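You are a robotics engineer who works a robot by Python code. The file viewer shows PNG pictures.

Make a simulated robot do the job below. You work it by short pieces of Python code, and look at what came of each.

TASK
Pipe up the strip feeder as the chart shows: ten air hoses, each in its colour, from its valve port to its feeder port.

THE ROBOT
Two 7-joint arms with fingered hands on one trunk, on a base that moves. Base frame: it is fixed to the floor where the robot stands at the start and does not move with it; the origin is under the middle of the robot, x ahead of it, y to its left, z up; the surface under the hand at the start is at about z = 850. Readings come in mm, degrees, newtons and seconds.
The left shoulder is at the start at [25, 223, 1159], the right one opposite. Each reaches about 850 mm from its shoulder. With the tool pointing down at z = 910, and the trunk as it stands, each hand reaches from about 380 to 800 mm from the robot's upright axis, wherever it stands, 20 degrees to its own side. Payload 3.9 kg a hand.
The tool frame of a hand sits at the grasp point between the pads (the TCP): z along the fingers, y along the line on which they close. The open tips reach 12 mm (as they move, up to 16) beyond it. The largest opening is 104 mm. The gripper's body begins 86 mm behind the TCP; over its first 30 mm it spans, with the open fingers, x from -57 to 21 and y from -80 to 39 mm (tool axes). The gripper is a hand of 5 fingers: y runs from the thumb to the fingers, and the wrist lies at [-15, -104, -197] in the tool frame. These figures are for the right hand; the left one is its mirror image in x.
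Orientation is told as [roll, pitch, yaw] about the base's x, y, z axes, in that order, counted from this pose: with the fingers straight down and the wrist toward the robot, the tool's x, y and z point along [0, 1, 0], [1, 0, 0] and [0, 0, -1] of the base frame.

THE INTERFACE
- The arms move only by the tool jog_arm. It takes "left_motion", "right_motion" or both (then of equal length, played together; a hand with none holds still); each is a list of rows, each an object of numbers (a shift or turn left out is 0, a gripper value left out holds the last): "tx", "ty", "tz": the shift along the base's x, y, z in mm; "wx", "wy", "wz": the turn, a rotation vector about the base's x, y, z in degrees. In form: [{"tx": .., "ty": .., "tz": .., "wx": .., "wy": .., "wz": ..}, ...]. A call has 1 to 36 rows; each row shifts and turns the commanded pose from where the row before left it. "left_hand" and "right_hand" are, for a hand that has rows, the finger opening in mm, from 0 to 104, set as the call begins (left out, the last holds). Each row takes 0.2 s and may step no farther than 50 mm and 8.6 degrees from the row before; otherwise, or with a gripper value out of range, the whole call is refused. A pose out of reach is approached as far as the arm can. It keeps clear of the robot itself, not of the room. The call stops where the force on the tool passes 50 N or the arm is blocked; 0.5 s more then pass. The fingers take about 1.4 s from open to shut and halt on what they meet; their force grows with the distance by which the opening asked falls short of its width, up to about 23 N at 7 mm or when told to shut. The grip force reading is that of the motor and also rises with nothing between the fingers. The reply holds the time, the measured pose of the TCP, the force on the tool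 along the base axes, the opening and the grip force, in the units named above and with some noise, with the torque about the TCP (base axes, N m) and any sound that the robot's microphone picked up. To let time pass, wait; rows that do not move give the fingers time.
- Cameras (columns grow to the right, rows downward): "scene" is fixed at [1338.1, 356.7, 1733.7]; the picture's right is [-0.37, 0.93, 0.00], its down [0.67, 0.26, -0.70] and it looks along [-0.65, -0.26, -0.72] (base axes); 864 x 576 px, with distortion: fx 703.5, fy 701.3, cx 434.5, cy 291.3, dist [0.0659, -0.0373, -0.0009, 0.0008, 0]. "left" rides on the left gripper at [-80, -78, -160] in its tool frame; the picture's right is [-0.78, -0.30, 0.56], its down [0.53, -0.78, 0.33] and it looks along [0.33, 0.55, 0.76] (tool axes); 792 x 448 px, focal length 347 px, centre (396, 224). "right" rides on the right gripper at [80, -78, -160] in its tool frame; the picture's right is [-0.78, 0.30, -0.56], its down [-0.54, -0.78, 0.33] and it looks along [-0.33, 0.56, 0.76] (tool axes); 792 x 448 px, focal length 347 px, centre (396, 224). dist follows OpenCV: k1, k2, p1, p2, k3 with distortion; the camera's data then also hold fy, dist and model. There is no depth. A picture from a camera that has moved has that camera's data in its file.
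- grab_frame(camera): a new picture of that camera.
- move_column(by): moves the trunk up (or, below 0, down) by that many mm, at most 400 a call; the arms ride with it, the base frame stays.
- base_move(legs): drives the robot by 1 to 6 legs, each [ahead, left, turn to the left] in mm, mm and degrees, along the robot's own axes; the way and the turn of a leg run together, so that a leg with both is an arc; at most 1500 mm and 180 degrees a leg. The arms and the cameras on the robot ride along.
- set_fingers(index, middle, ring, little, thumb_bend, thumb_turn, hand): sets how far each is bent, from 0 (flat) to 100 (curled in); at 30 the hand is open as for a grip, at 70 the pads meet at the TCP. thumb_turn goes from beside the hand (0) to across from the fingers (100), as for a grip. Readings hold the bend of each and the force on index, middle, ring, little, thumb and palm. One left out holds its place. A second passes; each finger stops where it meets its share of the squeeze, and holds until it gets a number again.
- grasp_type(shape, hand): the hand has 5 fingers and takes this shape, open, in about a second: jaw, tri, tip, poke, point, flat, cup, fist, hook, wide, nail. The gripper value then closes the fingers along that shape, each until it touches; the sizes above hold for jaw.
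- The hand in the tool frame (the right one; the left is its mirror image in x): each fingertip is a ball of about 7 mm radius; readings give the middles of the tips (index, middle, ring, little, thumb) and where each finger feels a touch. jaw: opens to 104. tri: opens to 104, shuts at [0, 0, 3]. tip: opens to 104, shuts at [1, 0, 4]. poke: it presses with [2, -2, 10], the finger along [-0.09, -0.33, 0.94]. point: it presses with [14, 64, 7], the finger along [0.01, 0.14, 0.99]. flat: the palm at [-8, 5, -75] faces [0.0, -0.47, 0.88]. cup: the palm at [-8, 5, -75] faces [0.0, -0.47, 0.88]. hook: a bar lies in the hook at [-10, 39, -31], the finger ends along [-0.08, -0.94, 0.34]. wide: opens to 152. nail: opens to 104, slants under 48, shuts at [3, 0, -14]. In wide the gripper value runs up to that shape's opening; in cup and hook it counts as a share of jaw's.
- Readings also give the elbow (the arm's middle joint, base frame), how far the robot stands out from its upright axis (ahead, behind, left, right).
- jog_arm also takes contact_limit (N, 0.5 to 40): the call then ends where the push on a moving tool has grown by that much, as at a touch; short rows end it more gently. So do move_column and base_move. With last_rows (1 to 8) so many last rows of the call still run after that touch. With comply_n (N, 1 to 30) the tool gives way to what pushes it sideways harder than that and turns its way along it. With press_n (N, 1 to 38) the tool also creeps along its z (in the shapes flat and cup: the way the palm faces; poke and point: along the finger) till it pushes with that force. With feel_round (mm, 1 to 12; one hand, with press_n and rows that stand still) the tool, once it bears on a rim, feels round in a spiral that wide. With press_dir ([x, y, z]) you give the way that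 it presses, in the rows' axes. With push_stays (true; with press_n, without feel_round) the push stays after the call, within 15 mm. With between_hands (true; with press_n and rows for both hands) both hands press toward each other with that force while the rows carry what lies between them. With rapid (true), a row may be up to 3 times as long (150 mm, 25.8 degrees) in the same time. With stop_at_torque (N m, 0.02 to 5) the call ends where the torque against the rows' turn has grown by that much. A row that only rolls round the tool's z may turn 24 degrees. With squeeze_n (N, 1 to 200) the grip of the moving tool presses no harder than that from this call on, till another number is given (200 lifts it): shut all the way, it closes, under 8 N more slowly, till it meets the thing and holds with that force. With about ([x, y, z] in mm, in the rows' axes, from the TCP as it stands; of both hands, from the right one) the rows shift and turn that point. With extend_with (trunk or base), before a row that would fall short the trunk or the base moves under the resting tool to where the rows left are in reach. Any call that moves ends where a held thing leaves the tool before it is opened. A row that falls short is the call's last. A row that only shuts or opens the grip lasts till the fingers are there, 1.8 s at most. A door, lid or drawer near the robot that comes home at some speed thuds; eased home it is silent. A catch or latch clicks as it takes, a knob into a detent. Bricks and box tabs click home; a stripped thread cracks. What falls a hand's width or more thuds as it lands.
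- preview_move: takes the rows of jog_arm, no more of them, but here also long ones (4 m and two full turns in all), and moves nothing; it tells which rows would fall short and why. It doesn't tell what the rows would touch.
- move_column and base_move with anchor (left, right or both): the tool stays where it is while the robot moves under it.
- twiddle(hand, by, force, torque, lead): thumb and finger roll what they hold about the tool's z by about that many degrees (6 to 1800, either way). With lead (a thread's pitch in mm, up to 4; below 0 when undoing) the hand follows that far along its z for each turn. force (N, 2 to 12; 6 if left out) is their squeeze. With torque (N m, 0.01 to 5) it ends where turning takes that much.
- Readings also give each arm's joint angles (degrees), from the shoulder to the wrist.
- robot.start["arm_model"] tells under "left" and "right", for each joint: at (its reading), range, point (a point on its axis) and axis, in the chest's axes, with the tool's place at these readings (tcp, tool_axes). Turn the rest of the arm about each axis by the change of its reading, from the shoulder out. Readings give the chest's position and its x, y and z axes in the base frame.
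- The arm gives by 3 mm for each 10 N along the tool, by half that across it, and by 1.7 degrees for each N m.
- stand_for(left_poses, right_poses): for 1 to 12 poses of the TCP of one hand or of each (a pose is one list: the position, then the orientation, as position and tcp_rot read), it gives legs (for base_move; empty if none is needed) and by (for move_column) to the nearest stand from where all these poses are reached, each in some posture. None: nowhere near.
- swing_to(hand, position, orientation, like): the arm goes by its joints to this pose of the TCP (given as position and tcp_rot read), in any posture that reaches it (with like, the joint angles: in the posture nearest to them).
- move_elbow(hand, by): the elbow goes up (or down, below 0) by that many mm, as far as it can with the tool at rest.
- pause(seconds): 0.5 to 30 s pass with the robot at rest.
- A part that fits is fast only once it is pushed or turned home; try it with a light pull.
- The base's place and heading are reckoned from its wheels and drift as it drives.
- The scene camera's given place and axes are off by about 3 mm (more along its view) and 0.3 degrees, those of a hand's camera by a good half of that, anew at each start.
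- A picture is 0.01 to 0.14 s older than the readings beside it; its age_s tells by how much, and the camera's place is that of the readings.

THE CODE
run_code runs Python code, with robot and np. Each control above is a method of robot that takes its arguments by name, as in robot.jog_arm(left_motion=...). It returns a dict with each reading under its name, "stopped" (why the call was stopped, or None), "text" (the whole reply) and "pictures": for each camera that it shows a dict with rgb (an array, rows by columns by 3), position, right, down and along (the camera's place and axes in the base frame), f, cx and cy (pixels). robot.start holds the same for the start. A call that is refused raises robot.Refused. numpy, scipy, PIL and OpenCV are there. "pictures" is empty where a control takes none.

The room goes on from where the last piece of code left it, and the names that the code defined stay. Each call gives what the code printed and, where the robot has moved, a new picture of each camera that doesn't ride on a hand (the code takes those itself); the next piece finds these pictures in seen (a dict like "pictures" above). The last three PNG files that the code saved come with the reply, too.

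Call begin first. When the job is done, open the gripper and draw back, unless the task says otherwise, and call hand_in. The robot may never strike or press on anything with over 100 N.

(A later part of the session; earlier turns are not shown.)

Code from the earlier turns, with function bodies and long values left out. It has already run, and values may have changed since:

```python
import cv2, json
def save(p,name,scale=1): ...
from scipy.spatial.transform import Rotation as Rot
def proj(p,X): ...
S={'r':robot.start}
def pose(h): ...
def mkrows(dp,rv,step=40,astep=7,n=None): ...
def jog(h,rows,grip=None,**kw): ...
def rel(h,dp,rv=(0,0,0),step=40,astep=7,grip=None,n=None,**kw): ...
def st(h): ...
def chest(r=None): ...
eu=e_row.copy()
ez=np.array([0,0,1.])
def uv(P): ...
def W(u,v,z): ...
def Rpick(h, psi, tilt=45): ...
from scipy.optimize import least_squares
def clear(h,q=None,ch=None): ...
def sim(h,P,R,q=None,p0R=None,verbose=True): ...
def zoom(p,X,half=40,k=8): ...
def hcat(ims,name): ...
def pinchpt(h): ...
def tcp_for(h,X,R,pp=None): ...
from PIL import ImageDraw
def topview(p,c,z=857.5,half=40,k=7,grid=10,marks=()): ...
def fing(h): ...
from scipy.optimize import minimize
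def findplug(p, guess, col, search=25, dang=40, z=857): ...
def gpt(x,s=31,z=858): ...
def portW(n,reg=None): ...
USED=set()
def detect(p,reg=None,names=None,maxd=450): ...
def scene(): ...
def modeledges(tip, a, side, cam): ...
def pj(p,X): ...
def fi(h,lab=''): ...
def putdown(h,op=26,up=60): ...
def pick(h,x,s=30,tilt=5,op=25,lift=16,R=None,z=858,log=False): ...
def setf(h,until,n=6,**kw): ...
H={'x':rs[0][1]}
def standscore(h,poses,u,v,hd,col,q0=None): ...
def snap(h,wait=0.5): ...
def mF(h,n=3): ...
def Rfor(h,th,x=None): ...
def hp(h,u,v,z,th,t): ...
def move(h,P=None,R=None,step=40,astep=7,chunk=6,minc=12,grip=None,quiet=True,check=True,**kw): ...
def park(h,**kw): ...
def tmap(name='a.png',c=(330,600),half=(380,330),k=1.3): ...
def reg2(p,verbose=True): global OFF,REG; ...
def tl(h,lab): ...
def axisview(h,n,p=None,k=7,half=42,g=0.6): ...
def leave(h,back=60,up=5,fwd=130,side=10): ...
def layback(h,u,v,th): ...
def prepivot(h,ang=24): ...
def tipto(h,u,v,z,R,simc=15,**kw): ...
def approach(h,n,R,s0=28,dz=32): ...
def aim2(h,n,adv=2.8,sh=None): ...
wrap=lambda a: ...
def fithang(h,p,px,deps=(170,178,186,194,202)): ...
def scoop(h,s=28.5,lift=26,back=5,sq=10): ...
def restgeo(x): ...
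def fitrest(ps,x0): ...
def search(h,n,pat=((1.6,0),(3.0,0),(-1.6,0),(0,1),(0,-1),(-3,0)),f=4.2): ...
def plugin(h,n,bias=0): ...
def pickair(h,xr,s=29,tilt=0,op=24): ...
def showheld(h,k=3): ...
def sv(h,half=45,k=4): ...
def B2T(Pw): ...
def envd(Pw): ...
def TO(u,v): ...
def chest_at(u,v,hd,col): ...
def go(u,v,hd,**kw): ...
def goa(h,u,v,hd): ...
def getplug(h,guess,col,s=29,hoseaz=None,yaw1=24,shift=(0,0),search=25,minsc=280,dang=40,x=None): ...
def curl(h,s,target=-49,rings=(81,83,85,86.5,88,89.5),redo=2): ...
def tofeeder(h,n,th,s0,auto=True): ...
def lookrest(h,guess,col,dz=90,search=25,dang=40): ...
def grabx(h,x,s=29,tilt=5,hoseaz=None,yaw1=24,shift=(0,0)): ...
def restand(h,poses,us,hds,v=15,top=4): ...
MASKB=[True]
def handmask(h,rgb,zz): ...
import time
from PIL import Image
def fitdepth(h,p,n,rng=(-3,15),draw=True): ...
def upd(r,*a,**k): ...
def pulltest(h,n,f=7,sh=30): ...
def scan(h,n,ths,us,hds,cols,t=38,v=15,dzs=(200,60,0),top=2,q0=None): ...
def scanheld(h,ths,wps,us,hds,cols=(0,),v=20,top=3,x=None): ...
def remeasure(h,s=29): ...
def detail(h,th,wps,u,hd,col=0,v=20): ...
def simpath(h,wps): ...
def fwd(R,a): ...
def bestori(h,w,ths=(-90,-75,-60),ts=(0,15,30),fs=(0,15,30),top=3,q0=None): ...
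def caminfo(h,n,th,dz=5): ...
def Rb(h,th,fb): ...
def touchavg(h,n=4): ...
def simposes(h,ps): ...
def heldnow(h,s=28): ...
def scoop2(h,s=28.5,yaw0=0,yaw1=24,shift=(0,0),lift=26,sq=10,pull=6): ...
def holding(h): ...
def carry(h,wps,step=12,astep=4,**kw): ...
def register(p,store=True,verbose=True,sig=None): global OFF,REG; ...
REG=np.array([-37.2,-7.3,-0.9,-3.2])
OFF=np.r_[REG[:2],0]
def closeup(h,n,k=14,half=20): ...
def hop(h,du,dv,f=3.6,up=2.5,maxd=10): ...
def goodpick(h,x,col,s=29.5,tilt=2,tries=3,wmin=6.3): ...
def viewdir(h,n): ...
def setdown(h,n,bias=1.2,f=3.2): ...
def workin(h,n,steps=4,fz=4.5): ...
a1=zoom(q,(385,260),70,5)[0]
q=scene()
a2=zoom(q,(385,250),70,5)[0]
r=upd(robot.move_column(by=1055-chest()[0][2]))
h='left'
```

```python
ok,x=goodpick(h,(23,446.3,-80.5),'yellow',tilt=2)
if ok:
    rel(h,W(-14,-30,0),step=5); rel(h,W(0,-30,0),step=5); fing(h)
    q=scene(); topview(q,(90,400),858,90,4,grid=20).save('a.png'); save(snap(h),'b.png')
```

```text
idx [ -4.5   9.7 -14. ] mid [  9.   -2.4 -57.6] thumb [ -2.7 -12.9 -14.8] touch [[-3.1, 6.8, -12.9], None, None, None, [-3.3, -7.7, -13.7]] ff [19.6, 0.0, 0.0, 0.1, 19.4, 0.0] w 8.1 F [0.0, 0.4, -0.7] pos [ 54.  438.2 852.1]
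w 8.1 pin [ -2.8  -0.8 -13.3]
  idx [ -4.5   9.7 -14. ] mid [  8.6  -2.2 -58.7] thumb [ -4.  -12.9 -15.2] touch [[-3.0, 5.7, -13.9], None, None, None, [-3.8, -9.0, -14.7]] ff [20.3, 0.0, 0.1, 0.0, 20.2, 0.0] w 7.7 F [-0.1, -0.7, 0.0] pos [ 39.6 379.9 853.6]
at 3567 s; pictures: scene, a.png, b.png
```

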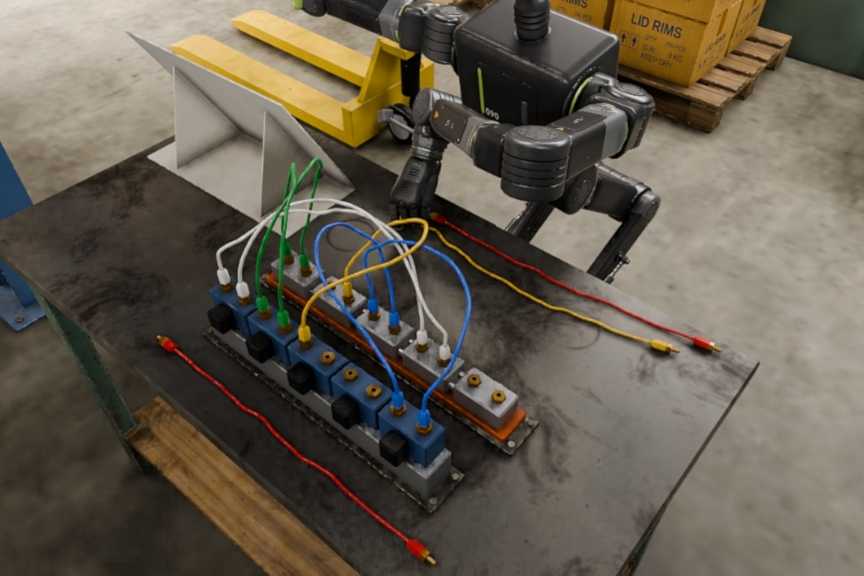

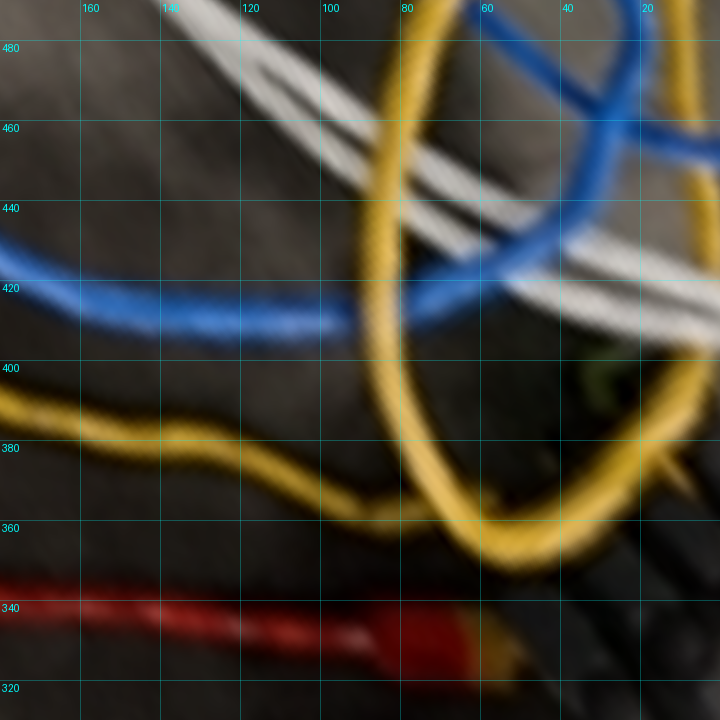

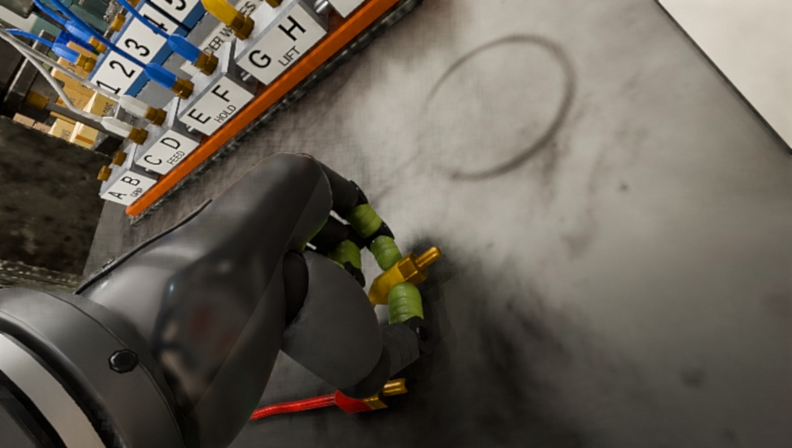

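```python
ok=scoop2(h,29.5,yaw0=5); hcat([sv(h,k=3),showheld(h)],'a.png'); print(ok,H['x']); fi(h); print(clear(h))
```

```text
held [-7.0, 2.0, -14.0, 26.0, -29.0, -15.0, 24.0] 152 [74.0, 100.0, 79.0, 60.0, 50.0, 100.0] [7.5, 0.0, 0.0, 0.0, 7.3, 0.0] [[24.9, -11.0, -17.7], [41.3, 22.6, -11.7]]
held [-7.0, 2.0, -13.0, 26.0, -29.0, -14.0, 9.0] 152 [74.0, 100.0, 80.0, 78.0, 50.0, 100.0] [8.7, 0.1, 0.1, 0.1, 8.6, 0.0] [[23.8, -12.2, -19.8], [36.0, -5.3, -25.0]]
True [ -7.1   2.3 -13.3  25.6 -29.2 -13.9   8.7]
 [74.0, 100.0, 80.0, 78.0, 50.0, 100.0] idx [-13.    9.8 -14.5] mid [  8.6  -2.2 -58.7] th [  0.5 -10.2 -13.9] ff [8.7, 0.1, 0.1, 0.1, 8.6, 0.0] [[-9.1, 7.5, -12.8], None, None, None, [-3.8, -5.8, -13.5]] None
(55, 'cam', 'chart')
at 3583 s; pictures: scene, a.png
```

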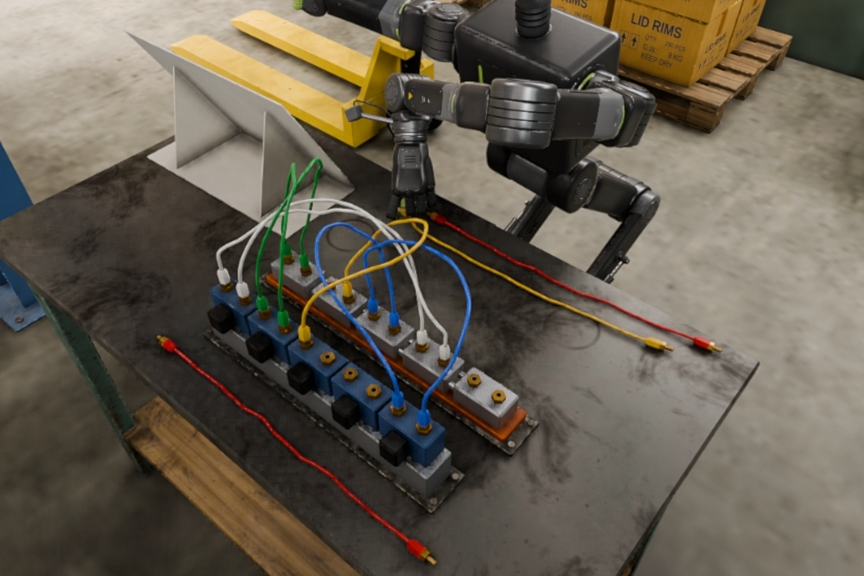

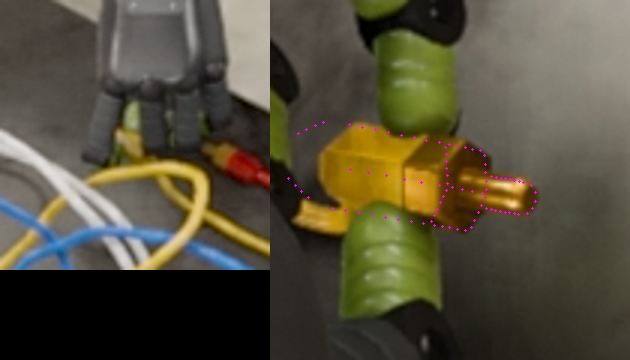

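```python
setf(h,lambda f:f[2][1]>14,n=4,ring=55,little=55)
R=Rpick(h,100,0); move(h,tcp_for(h,W(40,430,888),R),R,step=10,astep=5,check=False)
rel(h,W(-10,0,-14),step=4,contact_limit=2)
upd(robot.set_fingers(hand=h,index=50,thumb_bend=40)); rel(h,(0,0,50),step=10)
upd(robot.grasp_type(shape='nail',hand=h)); jog(h,[{}]*3,grip=25,squeeze_n=200)
x,xr=lookrest(h,(5,435,-80),'yellow',search=35,dang=70); save(S['lastp'],'b.png')
```

```text
[(215, [7.0, 426.0, -109.0, 13.0, -0.0]), (215, [7.0, 426.0, -109.0, 13.0, -0.0]), (215, [7.0, 426.0, -109.0, 13.0, -1.0])]
flat [   6.7  425.4 -109.7] 741 rest [   7.   425.8 -108.5   12.6   -0.4]
at 3597 s; pictures: scene, a.png, b.png
```

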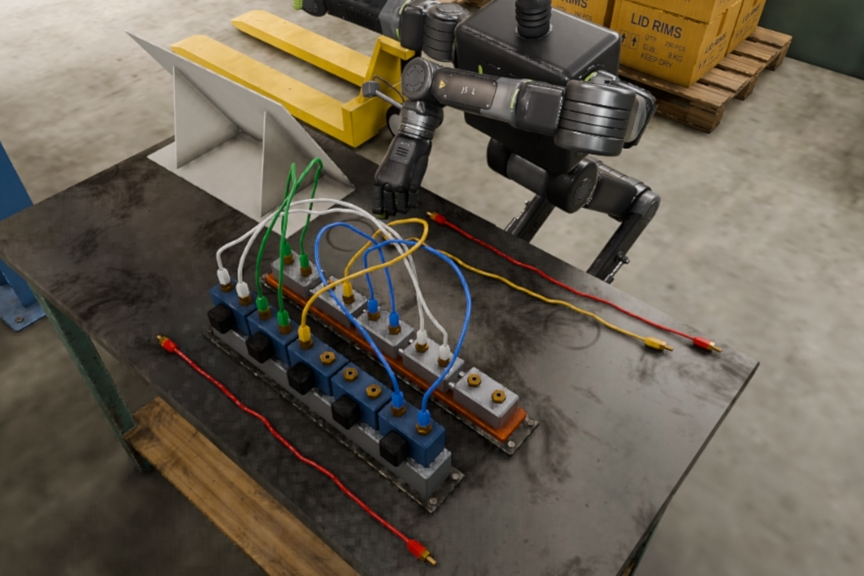

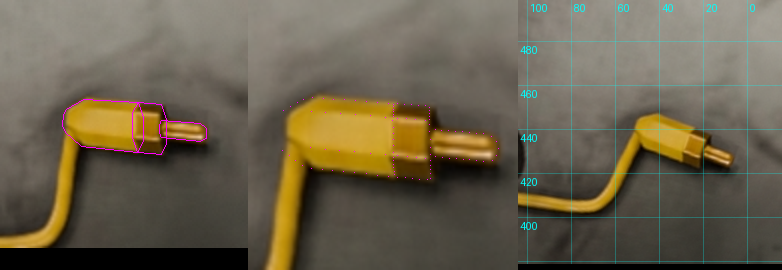

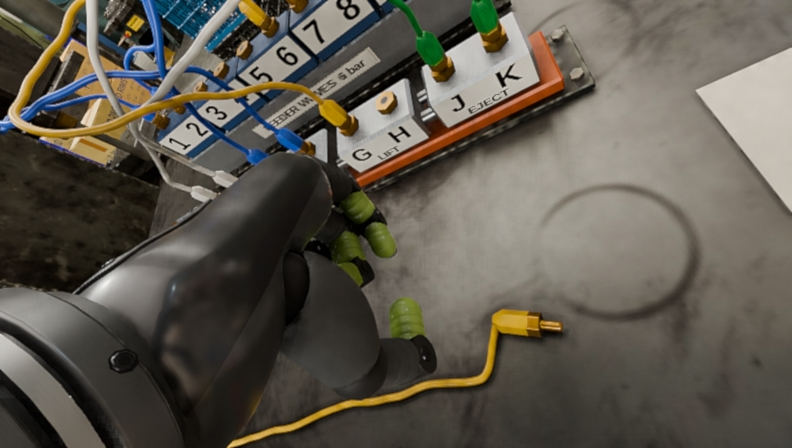

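```python
park(h); tmap('a.png',c=(300,420),half=(380,150),k=1.3)
pr=[hp('right',34,435,950,-109,0),hp('right',34,435,858,-109,0),hp('right',34,435,880,-90,0)]
pl=[hp('left',525,390,950,100,0),hp('left',525,390,858,100,0),hp('left',590,440,880,90,0)]
out=[]
for u_ in (200,260,320):
    for v_ in (10,-60,-120):
        for hd in (-10,0,10):
            for col in (-100,0):
                a=standscore('right',pr,u_,v_,hd,col); b=standscore('left',pl,u_,v_,hd,col); out.append((round(min(a[0],b[0]),1),u_,v_,hd,col,a[1][1].tolist(),b[1][1].tolist()))
out.sort(key=lambda o:-o[0])
for o in out[:5]: print(o)
```

```text
(np.float64(31.3), 200, -120, 0, 0, [89.0, 30.0, -106.0, 90.0, -133.0, 68.0, -90.0], [58.0, 67.0, -69.0, 109.0, 41.0, -64.0, 65.0])
(np.float64(28.7), 320, -120, 10, -100, [99.0, 69.0, -91.0, 114.0, -126.0, 77.0, -106.0], [98.0, 42.0, -90.0, 115.0, 52.0, -82.0, 80.0])
(np.float64(28.2), 260, -120, 0, 0, [87.0, 39.0, -103.0, 93.0, -134.0, 65.0, -96.0], [63.0, 60.0, -74.0, 112.0, 37.0, -71.0, 72.0])
(np.float64(28.1), 260, -120, 10, -100, [103.0, 60.0, -96.0, 114.0, -126.0, 80.0, -97.0], [94.0, 51.0, -85.0, 115.0, 53.0, -79.0, 70.0])
(np.float64(27.7), 200, -120, 10, 0, [87.0, 45.0, -104.0, 100.0, -136.0, 72.0, -86.0], [64.0, 52.0, -73.0, 100.0, 41.0, -65.0, 58.0])
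at 3602 s; pictures: scene, a.png
```

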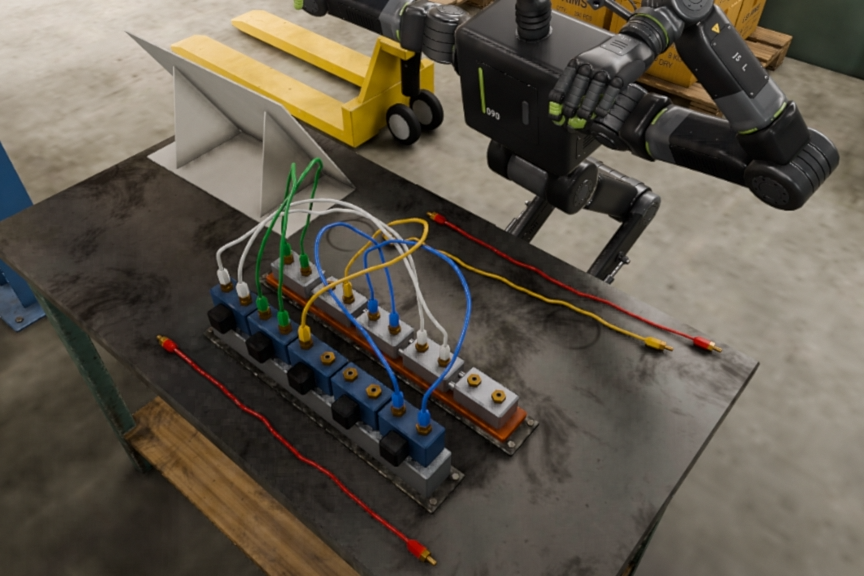

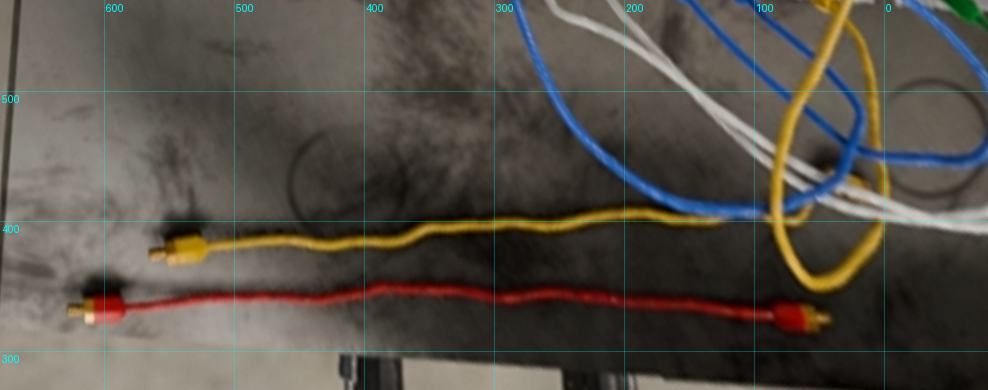

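```python
go(260,-120,8)
def look1(h,guess,col,dz=85,back=22,**kw):
    # look at a plug for a type-1 grasp (tip toward the little finger)
    if S['r'][h+'_shape']!='nail': upd(robot.grasp_type(shape='nail',hand=h))
    jog(h,[{}]*2,grip=25,squeeze_n=200); G=uv(gpt(guess,29)); th=guess[2]; a=np.radians(th)
    P_,R_=hp(h,G[0]+back*np.sin(a),G[1]+back*np.cos(a),858+dz,th,0); sim(h,P_,R_); move(h,P_,R_,step=30,astep=7)
    p=snap(h); x,sc,im=findplug(p,guess,col,**kw); xr,ims=fitrest([p],x); print(x,round(sc),xr); return xr,[im]+ims
xR,imR=look1('right',(7,426,-109),'yellow'); print(clear('right'))
xL,imL=look1('left',(565,375,100),'yellow'); hcat(imR+imL,'a.png')
```

```text
drive clearance (80, 'right', 'tcp', 'chart') (144, 'right', 'tcp', 'chart')
base u,v [ 279.2 -131.1] head -15.0
sim err 0 marg 17 (96, 'palm', 'chart') [ 105.   59.  -80.  111. -118.   91. -109.]
[(227, [5.0, 419.0, -110.0, 1.0, -6.0]), (227, [5.0, 419.0, -110.0, 1.0, -6.0]), (227, [5.0, 419.0, -110.0, 1.0, -6.0])]
[   5.2  418.6 -110.1] 608 [   5.3  419.3 -110.5    1.    -6.1]
(95, 'palm', 'chart')
sim err 0 marg 18 (143, 'palm', 'table') [111.  60. -86. 117.  67. -83.  64.]
[(227, [566.0, 375.0, 99.0, 0.0, 5.0]), (227, [566.0, 375.0, 100.0, 0.0, 5.0]), (227, [566.0, 375.0, 100.0, 0.0, 5.0])]
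[566.2 375.1  97.2] 711 [566.2 375.   99.5   0.    4.7]
at 3616 s; pictures: scene, a.png
```

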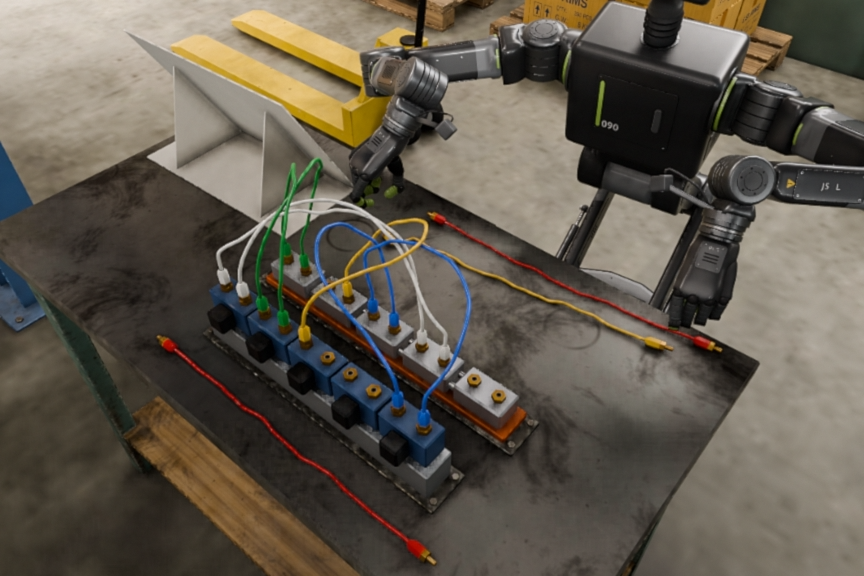

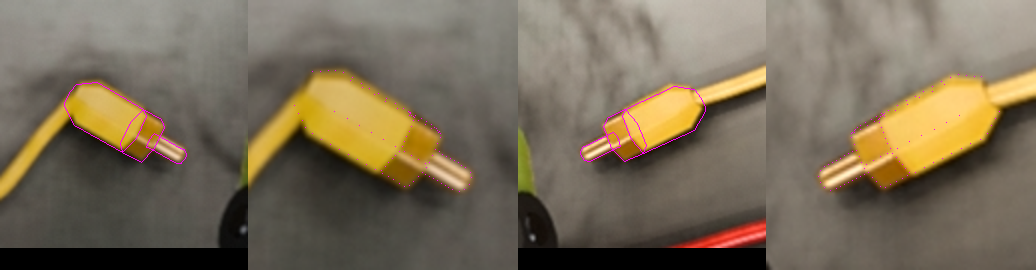

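```python
okR=pick('right',xR[:3],s=28,R=Rpick('right',xR[2],0),lift=16)
okL=pick('left',xL[:3],s=29,R=Rpick('left',xL[2],0),lift=16); print(okR,okL)
if okR and okL:
    R=Rpick('right',-90,0); move('right',tcp_for('right',W(45,430,876),R),R,step=8,astep=4)
    R=Rpick('left',90,0); move('left',tcp_for('left',W(548,430,876),R),R,step=10,astep=4)
    F0=mF('left',3); log=[]
    for i in range(22):
        r=jog('left',mkrows(W(3 if not log or log[-1]>-1 else 1.5,0,0),(0,0,0),n=1)+[{}]*2); F=uv(np.array(r['left_mean force'])-F0); log.append(round(float(F[0]),1))
        if F[0]<-5 or r['stopped']: break
    print(log); fing('left'); fing('right'); save(snap('right'),'b.png')
tmap('a.png',c=(300,420),half=(380,150),k=1.3)
```

```text
idx [  2.7   9.  -12.9] mid [ -8.6  -2.8 -57.5] thumb [  3.2 -13.5 -14.2] touch [[2.7, 5.4, -10.6], None, None, None, [2.8, -8.8, -11.7]] ff [19.7, 0.1, 0.0, 0.0, 20.2, 0.1] w 6.9 F [-0.4, -0.4, 0.8] pos [ 28.2 428.4 858.7]
  idx [ -4.7   9.5 -13.8] mid [  8.8  -3.5 -58.1] thumb [ -2.  -12.7 -15.2] touch [[-4.4, 6.3, -15.3], None, None, None, [-3.2, -7.7, -13.9]] ff [20.5, 0.0, 0.0, 0.0, 20.5, 0.0] w 6.7 F [-0.2, 0.0, -0.1] pos [539.6 377.9 858. ]
True True
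[-0.2, 0.1, -0.0, -0.2, -0.1, -0.7, -0.5, -1.2, -1.3, -2.4, -3.1, -2.5, -3.4, -5.1]
  idx [ -4.3   9.7 -13.8] mid [  8.8  -3.5 -58.1] thumb [ -3.2 -12.7 -15.3] touch [[-3.5, 5.3, -15.0], None, None, None, [-4.1, -8.6, -14.0]] ff [21.0, 0.0, 0.0, 0.1, 21.0, 0.0] w 6.7 F [-2.2, -5.2, -0.7] pos [582.3 430.4 862. ]
  idx [  4.2   9.8 -12.5] mid [ -8.6  -2.8 -57.5] thumb [  5.  -12.8 -13.5] touch [[1.2, 4.8, -8.0], None, None, None, [2.9, -7.6, -11.2]] ff [20.5, 0.0, 0.1, 0.0, 21.5, 0.0] w 5.1 F [1.2, 5.1, -0.7] pos [ 43.3 432.2 861.2]
at 3651 s; pictures: scene, b.png, a.png
```

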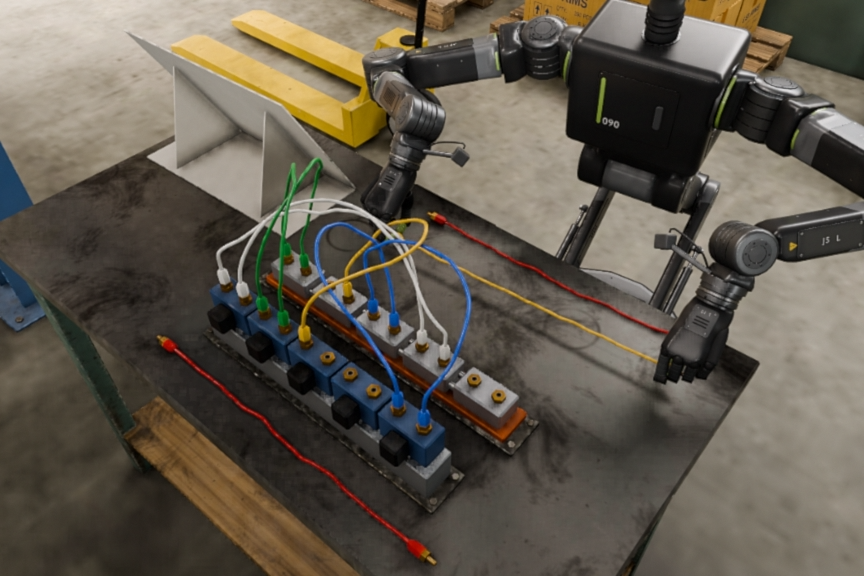

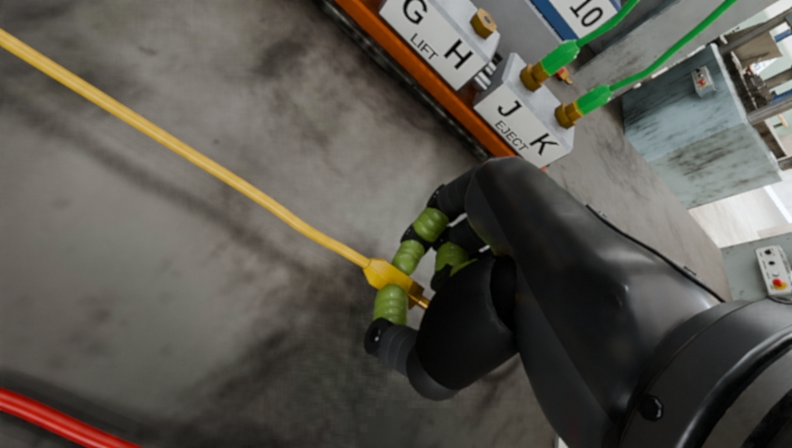

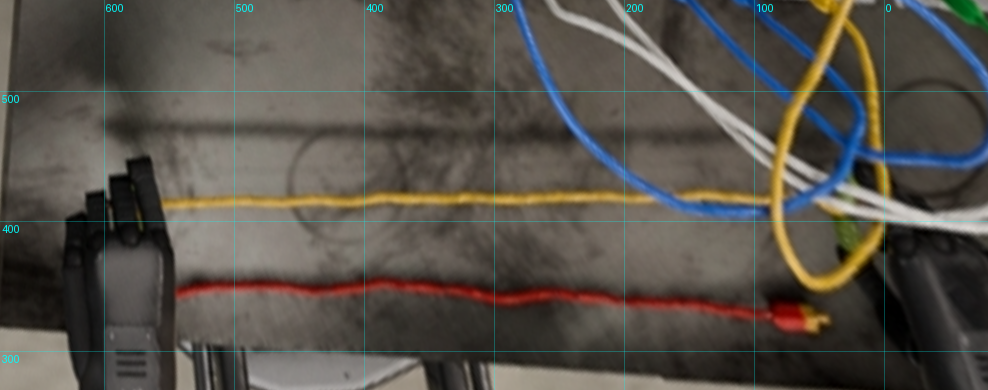

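```python
jog('left',mkrows(W(-3,0,0),(0,0,0),n=1)+[{}]*2)
P,R=pose('right'); ab=[float(a) for a in R@(pinchpt('right')+np.array([17,0,0]))]
r=jog('right',mkrows((0,0,0),(0,0,25),5,4)+[{}]*3,about=ab,contact_limit=4); print(r['right_force']); a1=Image.fromarray(snap('right')['rgb'][130:380,230:480]).resize((500,500))
P,R=pose('right'); ab=[float(a) for a in R@(pinchpt('right')+np.array([17,0,0]))]
r=jog('right',mkrows((0,0,0),(0,0,-22),5,4)+[{}],about=ab,contact_limit=4)
jog('left',mkrows(W(-9,0,0),(0,0,0),3)+[{}]*2); a2=Image.fromarray(snap('right')['rgb'][130:380,230:480]).resize((500,500)); fing('right')
hcat([a1,a2],'a.png')
```

```text
[1.2, 4.3, 0.6]
  idx [  4.2   9.8 -12.5] mid [ -8.6  -2.8 -57.5] thumb [  3.  -12.5 -15.2] touch [[1.0, 5.2, -8.1], None, None, None, [3.3, -7.4, -10.9]] ff [23.3, 0.0, 0.0, 0.0, 22.3, 0.0] w 5.3 F [0.4, 0.2, -0.8] pos [ 41.9 433.2 862.2]
at 3658 s; pictures: scene, a.png
```

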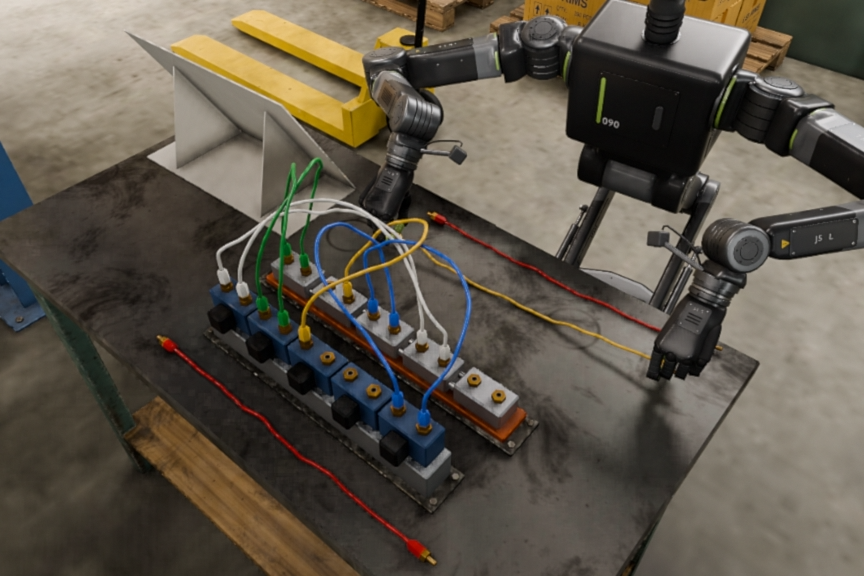

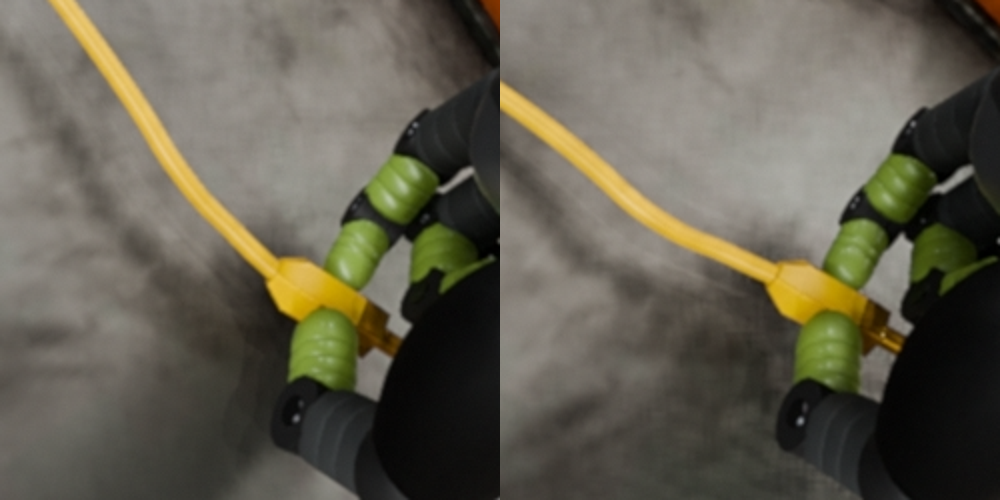

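```python
putdown('right',up=80); putdown('left',up=80); park('right'); park('left')
go(80,5,-5); h='left'
x,xr=lookrest(h,(16,432,-88),'yellow'); save(S['lastp'],'b.png'); print(clear(h))
```

```text
STOPPED: stopped in row 6 (right hand): the force on the tool changed by as much as was asked; the commanded pose now lies on the row's line, as far along as the tool got
STOPPED: stopped in row 8 (left hand): the force on the tool changed by as much as was asked; the commanded pose now lies on the row's line, as far along as the tool got
drive clearance (162, 'right', 'tcp', 'chart') (100, 'right', 'tcp', 'chart')
base u,v [ 281.9 -126.3] head -27.6
base u,v [ 86.9 -12.1] head -27.1
[(224, [23.0, 443.0, -67.0, 9.0, 49.0]), (224, [23.0, 443.0, -67.0, 9.0, 49.0]), (224, [23.0, 443.0, -67.0, 9.0, 49.0])]
flat [ 21.6 442.2 -69.6] 859 rest [ 22.7 442.8 -66.8   9.4  48.9]
(123, 'cam', 'chart')
at 3683 s; pictures: scene, a.png, b.png
```

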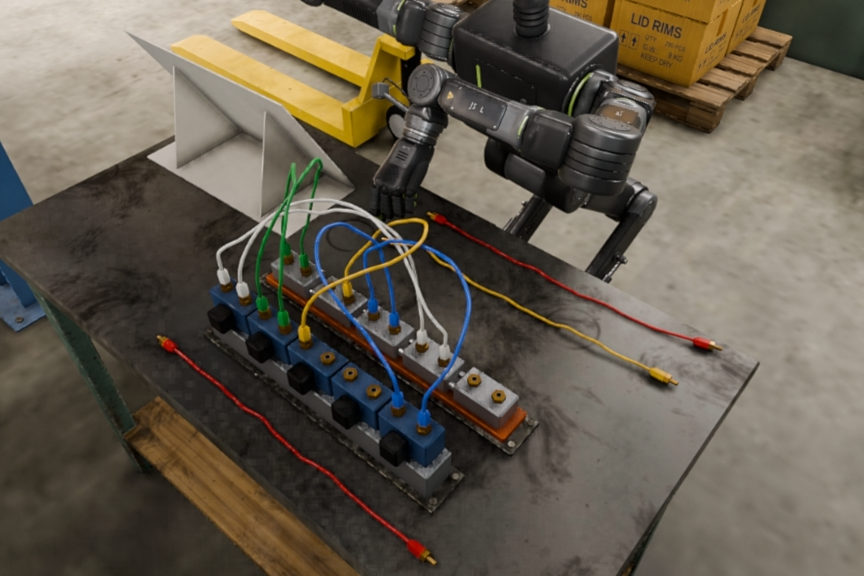

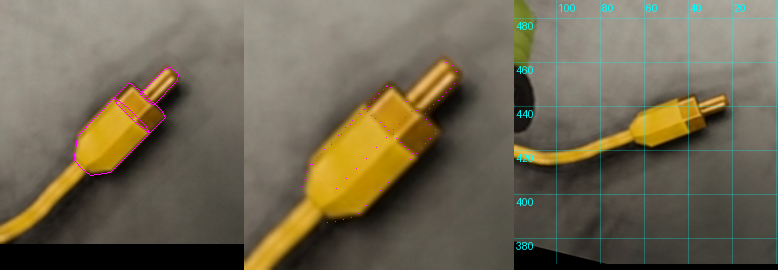

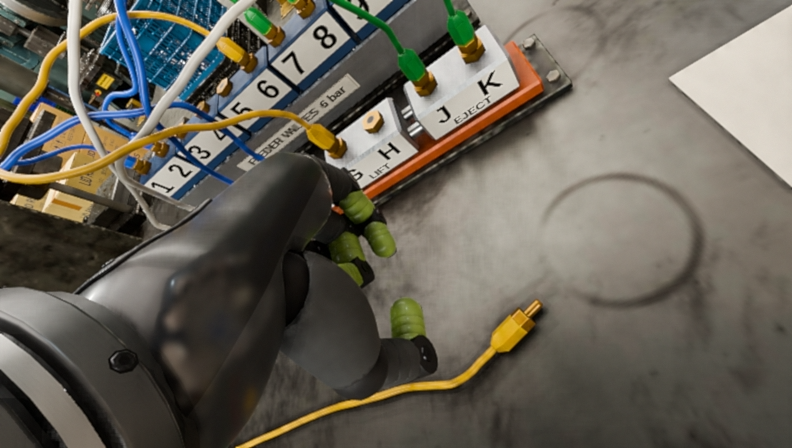

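```python
ok,x=goodpick(h,(22.3,442.6,-68),'yellow',tilt=3)
if ok:
    ok=scoop2(h,29.5,yaw0=-4,shift=(8,0)); hcat([sv(h,k=3),showheld(h)],'a.png'); print(ok,H['x']); fi(h); print(clear(h))
```

```text
idx [ -4.    9.6 -13.9] mid [  8.7  -1.9 -58.5] thumb [ -3.  -13.2 -15.3] touch [[-2.5, 6.0, -14.2], None, None, None, [-2.7, -8.1, -14.5]] ff [20.5, 0.0, 0.1, 0.0, 20.3, 0.1] w 7.5 F [-0.9, 0.1, -0.9] pos [ 51.9 429.7 851.3]
w 7.5 pin [ -3.4  -1.3 -14.5]
held [-7.0, 1.0, -11.0, 28.0, -56.0, 3.0, 2.0] 201 [74.0, 100.0, 80.0, 60.0, 50.0, 100.0] [5.8, 0.0, 0.0, 0.0, 6.1, 0.0] [[23.6, -10.4, -19.3], [43.9, 22.4, -11.5]]
held [-4.0, 1.0, -11.0, 29.0, -54.0, 9.0, 26.0] 202 [74.0, 100.0, 80.0, 78.0, 50.0, 100.0] [7.5, 0.0, 0.1, 0.0, 7.0, 0.0] [[23.4, -10.9, -20.5], [37.6, -6.2, -22.3]]
 ring 81.5 [81.0, 81.0] ff 7.3 7.6 x [-4.0, 1.0, -11.0, 29.0, -53.0, 8.0, 24.0] 202
 ring 83 [82.0, 83.0] ff 7.2 7.5 x [-4.0, 0.0, -12.0, 30.0, -48.0, 8.0, 26.0] 202
True [ -4.    0.3 -11.8  29.6 -48.5   8.3  26.1]
 [74.0, 100.0, 82.0, 83.0, 50.0, 100.0] idx [ -3.9   9.9 -13.4] mid [  8.7  -1.9 -58.5] th [ -3.7 -13.4 -10.2] ff [7.2, 0.1, 0.0, 0.0, 7.4, 0.1] [[-3.8, 5.5, -11.5], None, None, None, [-4.0, -8.2, -11.2]] None
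(44, 'cam', 'chart')
at 3721 s; pictures: scene, a.png
```

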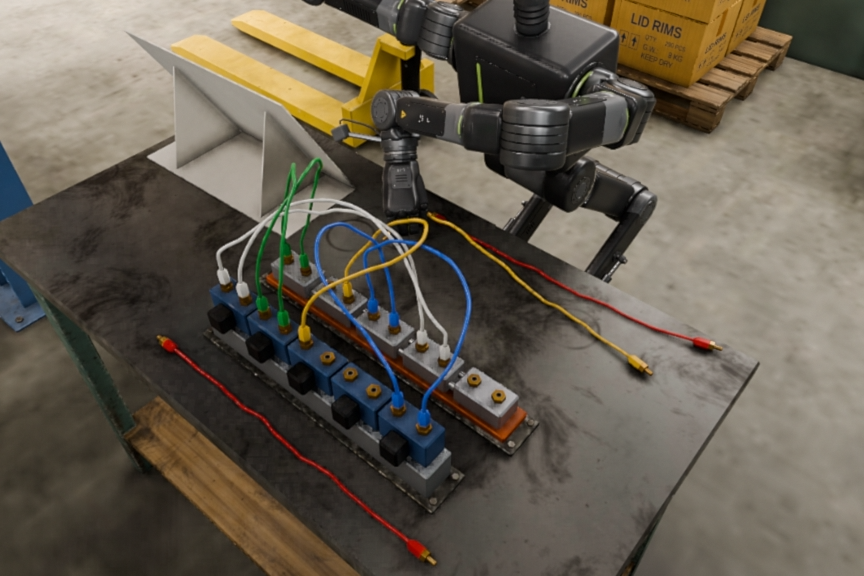

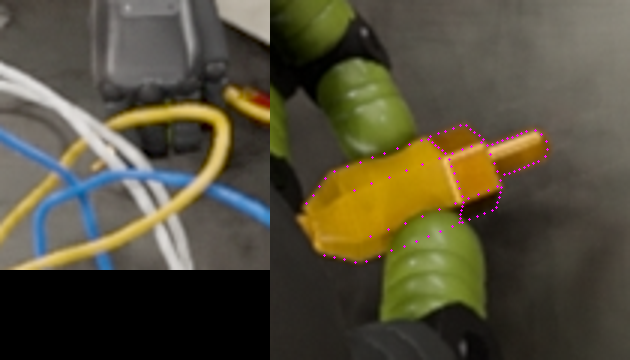

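```python
pu=uv(portW('H')); R=Rfor(h,38); print(pu)
wps=[(55,450,885,Rpick(h,95,5)),(60,475,890,Rpick(h,65,15)),(62,495,900,Rpick(h,45,30)),(pu[0],pu[1]-105,965,R)]
simpath(h,wps)
ok=carry(h,wps); heldnow(h,29.5); p=snap(h); print(detect(p)); reg2(p); save(p,'a.png')
```

```text
[ 64.5 628.2 916.5]
[ 55 450 885] sim err 0 marg 18 (58, 'cam', 'chart') [ 125.   23. -107.  120.   73.  -89.  110.]
[ 60 475 890] sim err 0 marg 24 (106, 'cam', 'chart') [ 121.   29. -103.  118.   65.  -81.   72.]
[ 62 495 900] sim err 0 marg 26 (124, 'palm', 'table') [ 120.   29. -102.  118.   57.  -78.   49.]
[ 65. 523. 965.] sim err 0 marg 30 (128, 'palm', 'chart') [ 126.   22. -101.  110.   60.  -85.   28.]
[ 55 450 885] ff 7.2 7.3 gap 23.5 (99, 'cam', 'chart')
[ 60 475 890] ff 7.3 7.2 gap 23.5 (121, 'palm', 'table')
[ 62 495 900] ff 7.2 7.2 gap 23.5 (129, 'palm', 'table')
[ 65. 523. 965.] ff 7.3 7.1 gap 23.5 (128, 'palm', 'chart')
held [-4.0, 0.0, -12.0, 29.0, -47.0, 9.0, 58.0] 194 [74.0, 100.0, 82.0, 83.0, 50.0, 100.0] [7.4, 0.0, 0.0, 0.1, 7.3, 0.0] [[23.9, -15.3, -24.6], [33.5, -12.4, -32.7]]
{'H': array([437.2, 236.2])}
reg2 failed
at 3733 s; pictures: scene, a.png
```

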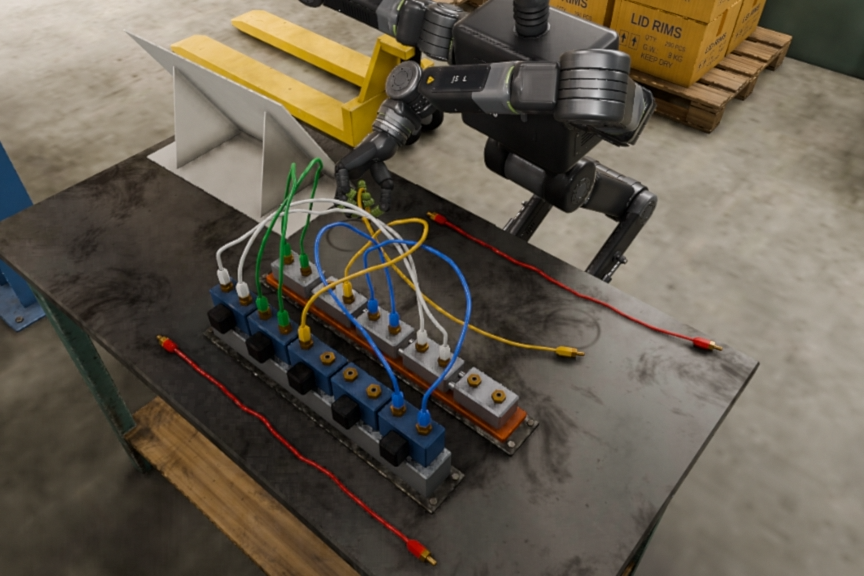

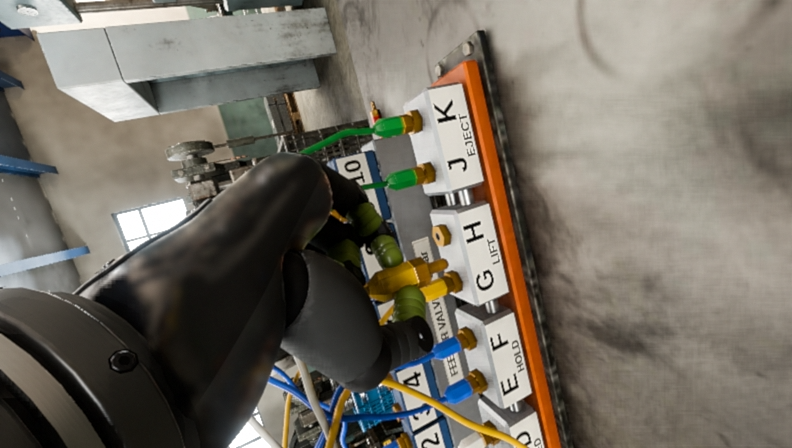

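```python
def regmulti(ps,sig=(20,20,1,0.6),z0=-1.3,rot0=None):
    global REG,OFF
    reg=REG.copy(); rot0=REG[3] if rot0 is None else rot0
    for it in range(3):
        ds=[detect(p_,reg) for p_ in ps]
        def res(x): return np.concatenate([(proj(p_,portW(n,x))[0]-uvp)*min(1,250/((portW(n,x)-p_['position'])@p_['along'])) for p_,d_ in zip(ps,ds) for n,uvp in d_.items()]+[0.7*(x-np.r_[REG[:2],z0,rot0])/np.array(sig)])
        o=least_squares(res,reg,loss='soft_l1',f_scale=0.7); reg=o.x
    print('regmulti',np.round(reg,2),[list(d_) for d_ in ds],np.round(o.fun,1)); REG=reg; OFF=np.r_[reg[:2],0]; return reg
print(REG); regmulti([S['lastp'],p],rot0=-3.7)
# check against the seated plugs
def drawports(p,names,k=2,box=None):
    im=Image.fromarray(p['rgb']).resize((792*k,448*k),Image.BICUBIC); d=ImageDraw.Draw(im)
    for n in names:
        for z in (0,8,25,33):
            u=(proj(p,portW(n)+[0,0,z])[0]+.5)*k; d.ellipse([u[0]-2,u[1]-2,u[0]+2,u[1]+2],fill=(255,0,255))
    return im if box is None else im.crop([b*k for b in box])
drawports(p,'EFGHJK',k=3,box=(330,90,560,420)).save('a.png')
```

```text
[-46.7  -9.5  -0.8  -4.4]
regmulti [-42.3  -7.5  -1.2  -3.8] [['5', 'H'], ['H']] [ 0.9  0.4  0.9  0.  -1.5  2.2  0.2  0.1  0.1 -0.1]
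at 3733 s; pictures: a.png
```

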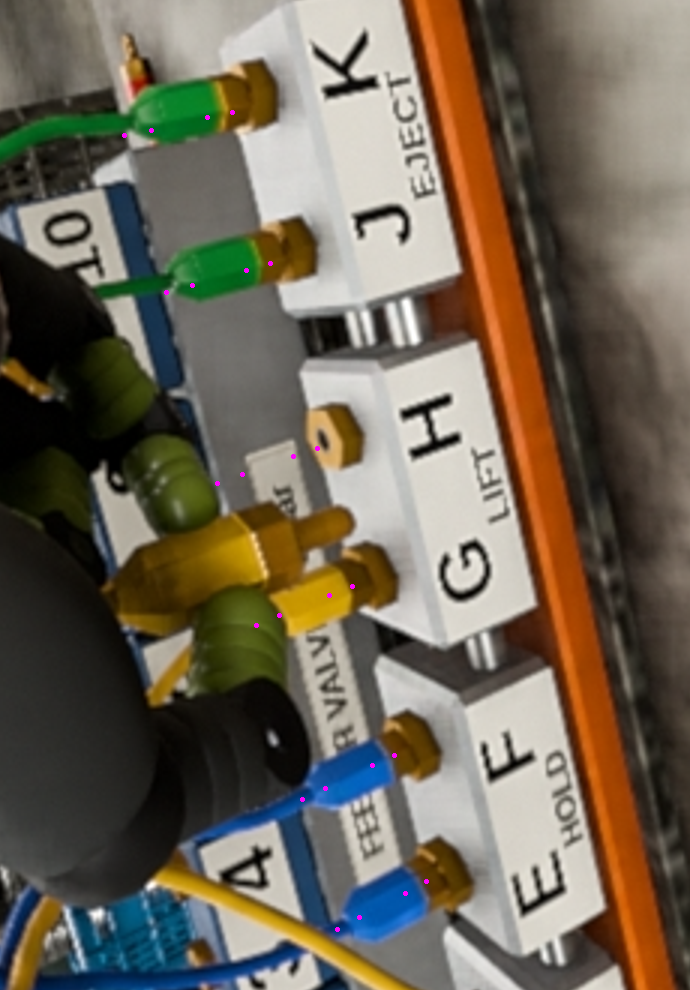

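```python
DONE=set(USED)
def regplugs(p,names=None,store=True,verbose=True,sig=(6,6,1.5,0.3),maxd=330,draw=False,depth=13.5):
    global REG,OFF
    lab=cv2.cvtColor((p['rgb']/255.).astype(np.float32)**0.7,cv2.COLOR_RGB2LAB); Gs=[]
    for sg in (2.0,0.9):
        b=cv2.GaussianBlur(lab,(0,0),sg); Gs.append(np.dstack([cv2.Sobel(b,cv2.CV_32F,1,0)/8*sg,cv2.Sobel(b,cv2.CV_32F,0,1)/8*sg]))
    Hh,Ww=p['rgb'].shape[:2]; M={}; reg0=REG.copy()
    for n in (names or sorted(DONE)):
        X0=portW(n,reg0); dep=(X0-p['position'])@p['along']
        if not 60<dep<maxd: continue
        U=proj(p,[X0,X0+[0,0,25]])
        if (U<12).any() or (U[:,0]>Ww-12).any() or (U[:,1]>Hh-12).any(): continue
        E=[]
        for ro in range(0,60,10):
            X,T,w=modeledges(X0-[0,0,depth],-ez,Rot.from_euler('z',ro,degrees=True).apply(eu),p['position']); k=X[:,2]>X0[2]+1; X,T,w=X[k],T[k],w[k]
            D=proj(p,X+T)-proj(p,X); D/=np.linalg.norm(D,axis=1)[:,None]+1e-9; E.append((X,D,w/w.sum()))
        M[n]=(X0,E)
    def sc1(n,k,reg,Gm):
        X0,E=M[n]; X,D,w=E[k]; U=pj(p,X+portW(n,reg)-X0)
        u=np.clip(U[:,0],0,Ww-2); v=np.clip(U[:,1],0,Hh-2); i=u.astype(int); j=v.astype(int); fu=(u-i)[:,None]; fv=(v-j)[:,None]
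        g=Gm[j,i]*(1-fu)*(1-fv)+Gm[j,i+1]*fu*(1-fv)+Gm[j+1,i]*(1-fu)*fv+Gm[j+1,i+1]*fu*fv
        gn=np.linalg.norm(-g[:,:3]*D[:,1:]+g[:,3:6]*D[:,:1],axis=1); gt=np.linalg.norm(g[:,:3]*D[:,:1]+g[:,3:6]*D[:,1:],axis=1)
        return (w*np.sqrt(np.minimum(gn,9))*(gn/(gn+gt+0.3))).sum()*100
    d=detect(p,reg0); reg=reg0.copy(); use=list(M)
    for it,(Gm,st_) in enumerate(((Gs[0],2.),(Gs[1],1.),(Gs[1],.5))):
        best={n:max(range(6),key=lambda k:sc1(n,k,reg,Gm)) for n in M}
        if it==2: use=[n for n in M if sc1(n,best[n],reg,Gm)>135]
        def cost(x): return -sum(sc1(n,best[n],x,Gm) for n in use)+sum(25*np.log1p(np.sum((proj(p,portW(n,x))[0]-d[n])**2)/1.0) for n in d)+0.5*np.sum(((x-np.r_[reg0[:2],-1.3,reg0[3]])/sig)**2)*4
        reg=minimize(cost,reg,method='Nelder-Mead',options=dict(initial_simplex=reg+np.r_[np.zeros((1,4)),np.diag([1.5,1.5,1,.15])*st_],maxfev=150,xatol=.03,fatol=.05)).x
    if verbose: print('regplugs',np.round(reg,2),{n:round(sc1(n,best[n],reg,Gs[1])) for n in M},{n:np.round(proj(p,portW(n,reg))[0]-d[n],1).tolist() for n in d})
    if store and (len(use)+len(d))>=1: REG=reg; OFF=np.r_[reg[:2],0]
    return reg
t0=time.time(); regplugs(p); print(time.time()-t0); regplugs(p,sig=(6,6,1.5,0.6))
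drawports(p,'EFGHJK',k=3,box=(330,90,560,420)).save('a.png')
```

```text
regplugs [-44.6 -12.1  -1.6  -3.8] {'E': 211, 'F': 212, 'G': 181, 'J': 223, 'K': 215} {'H': [0.0, 0.1]}
0.5976965427398682
regplugs [-44.6 -12.2  -1.6  -3.7] {'E': 211, 'F': 212, 'G': 182, 'J': 223, 'K': 216} {'H': [0.0, 0.1]}
at 3733 s; pictures: a.png
```

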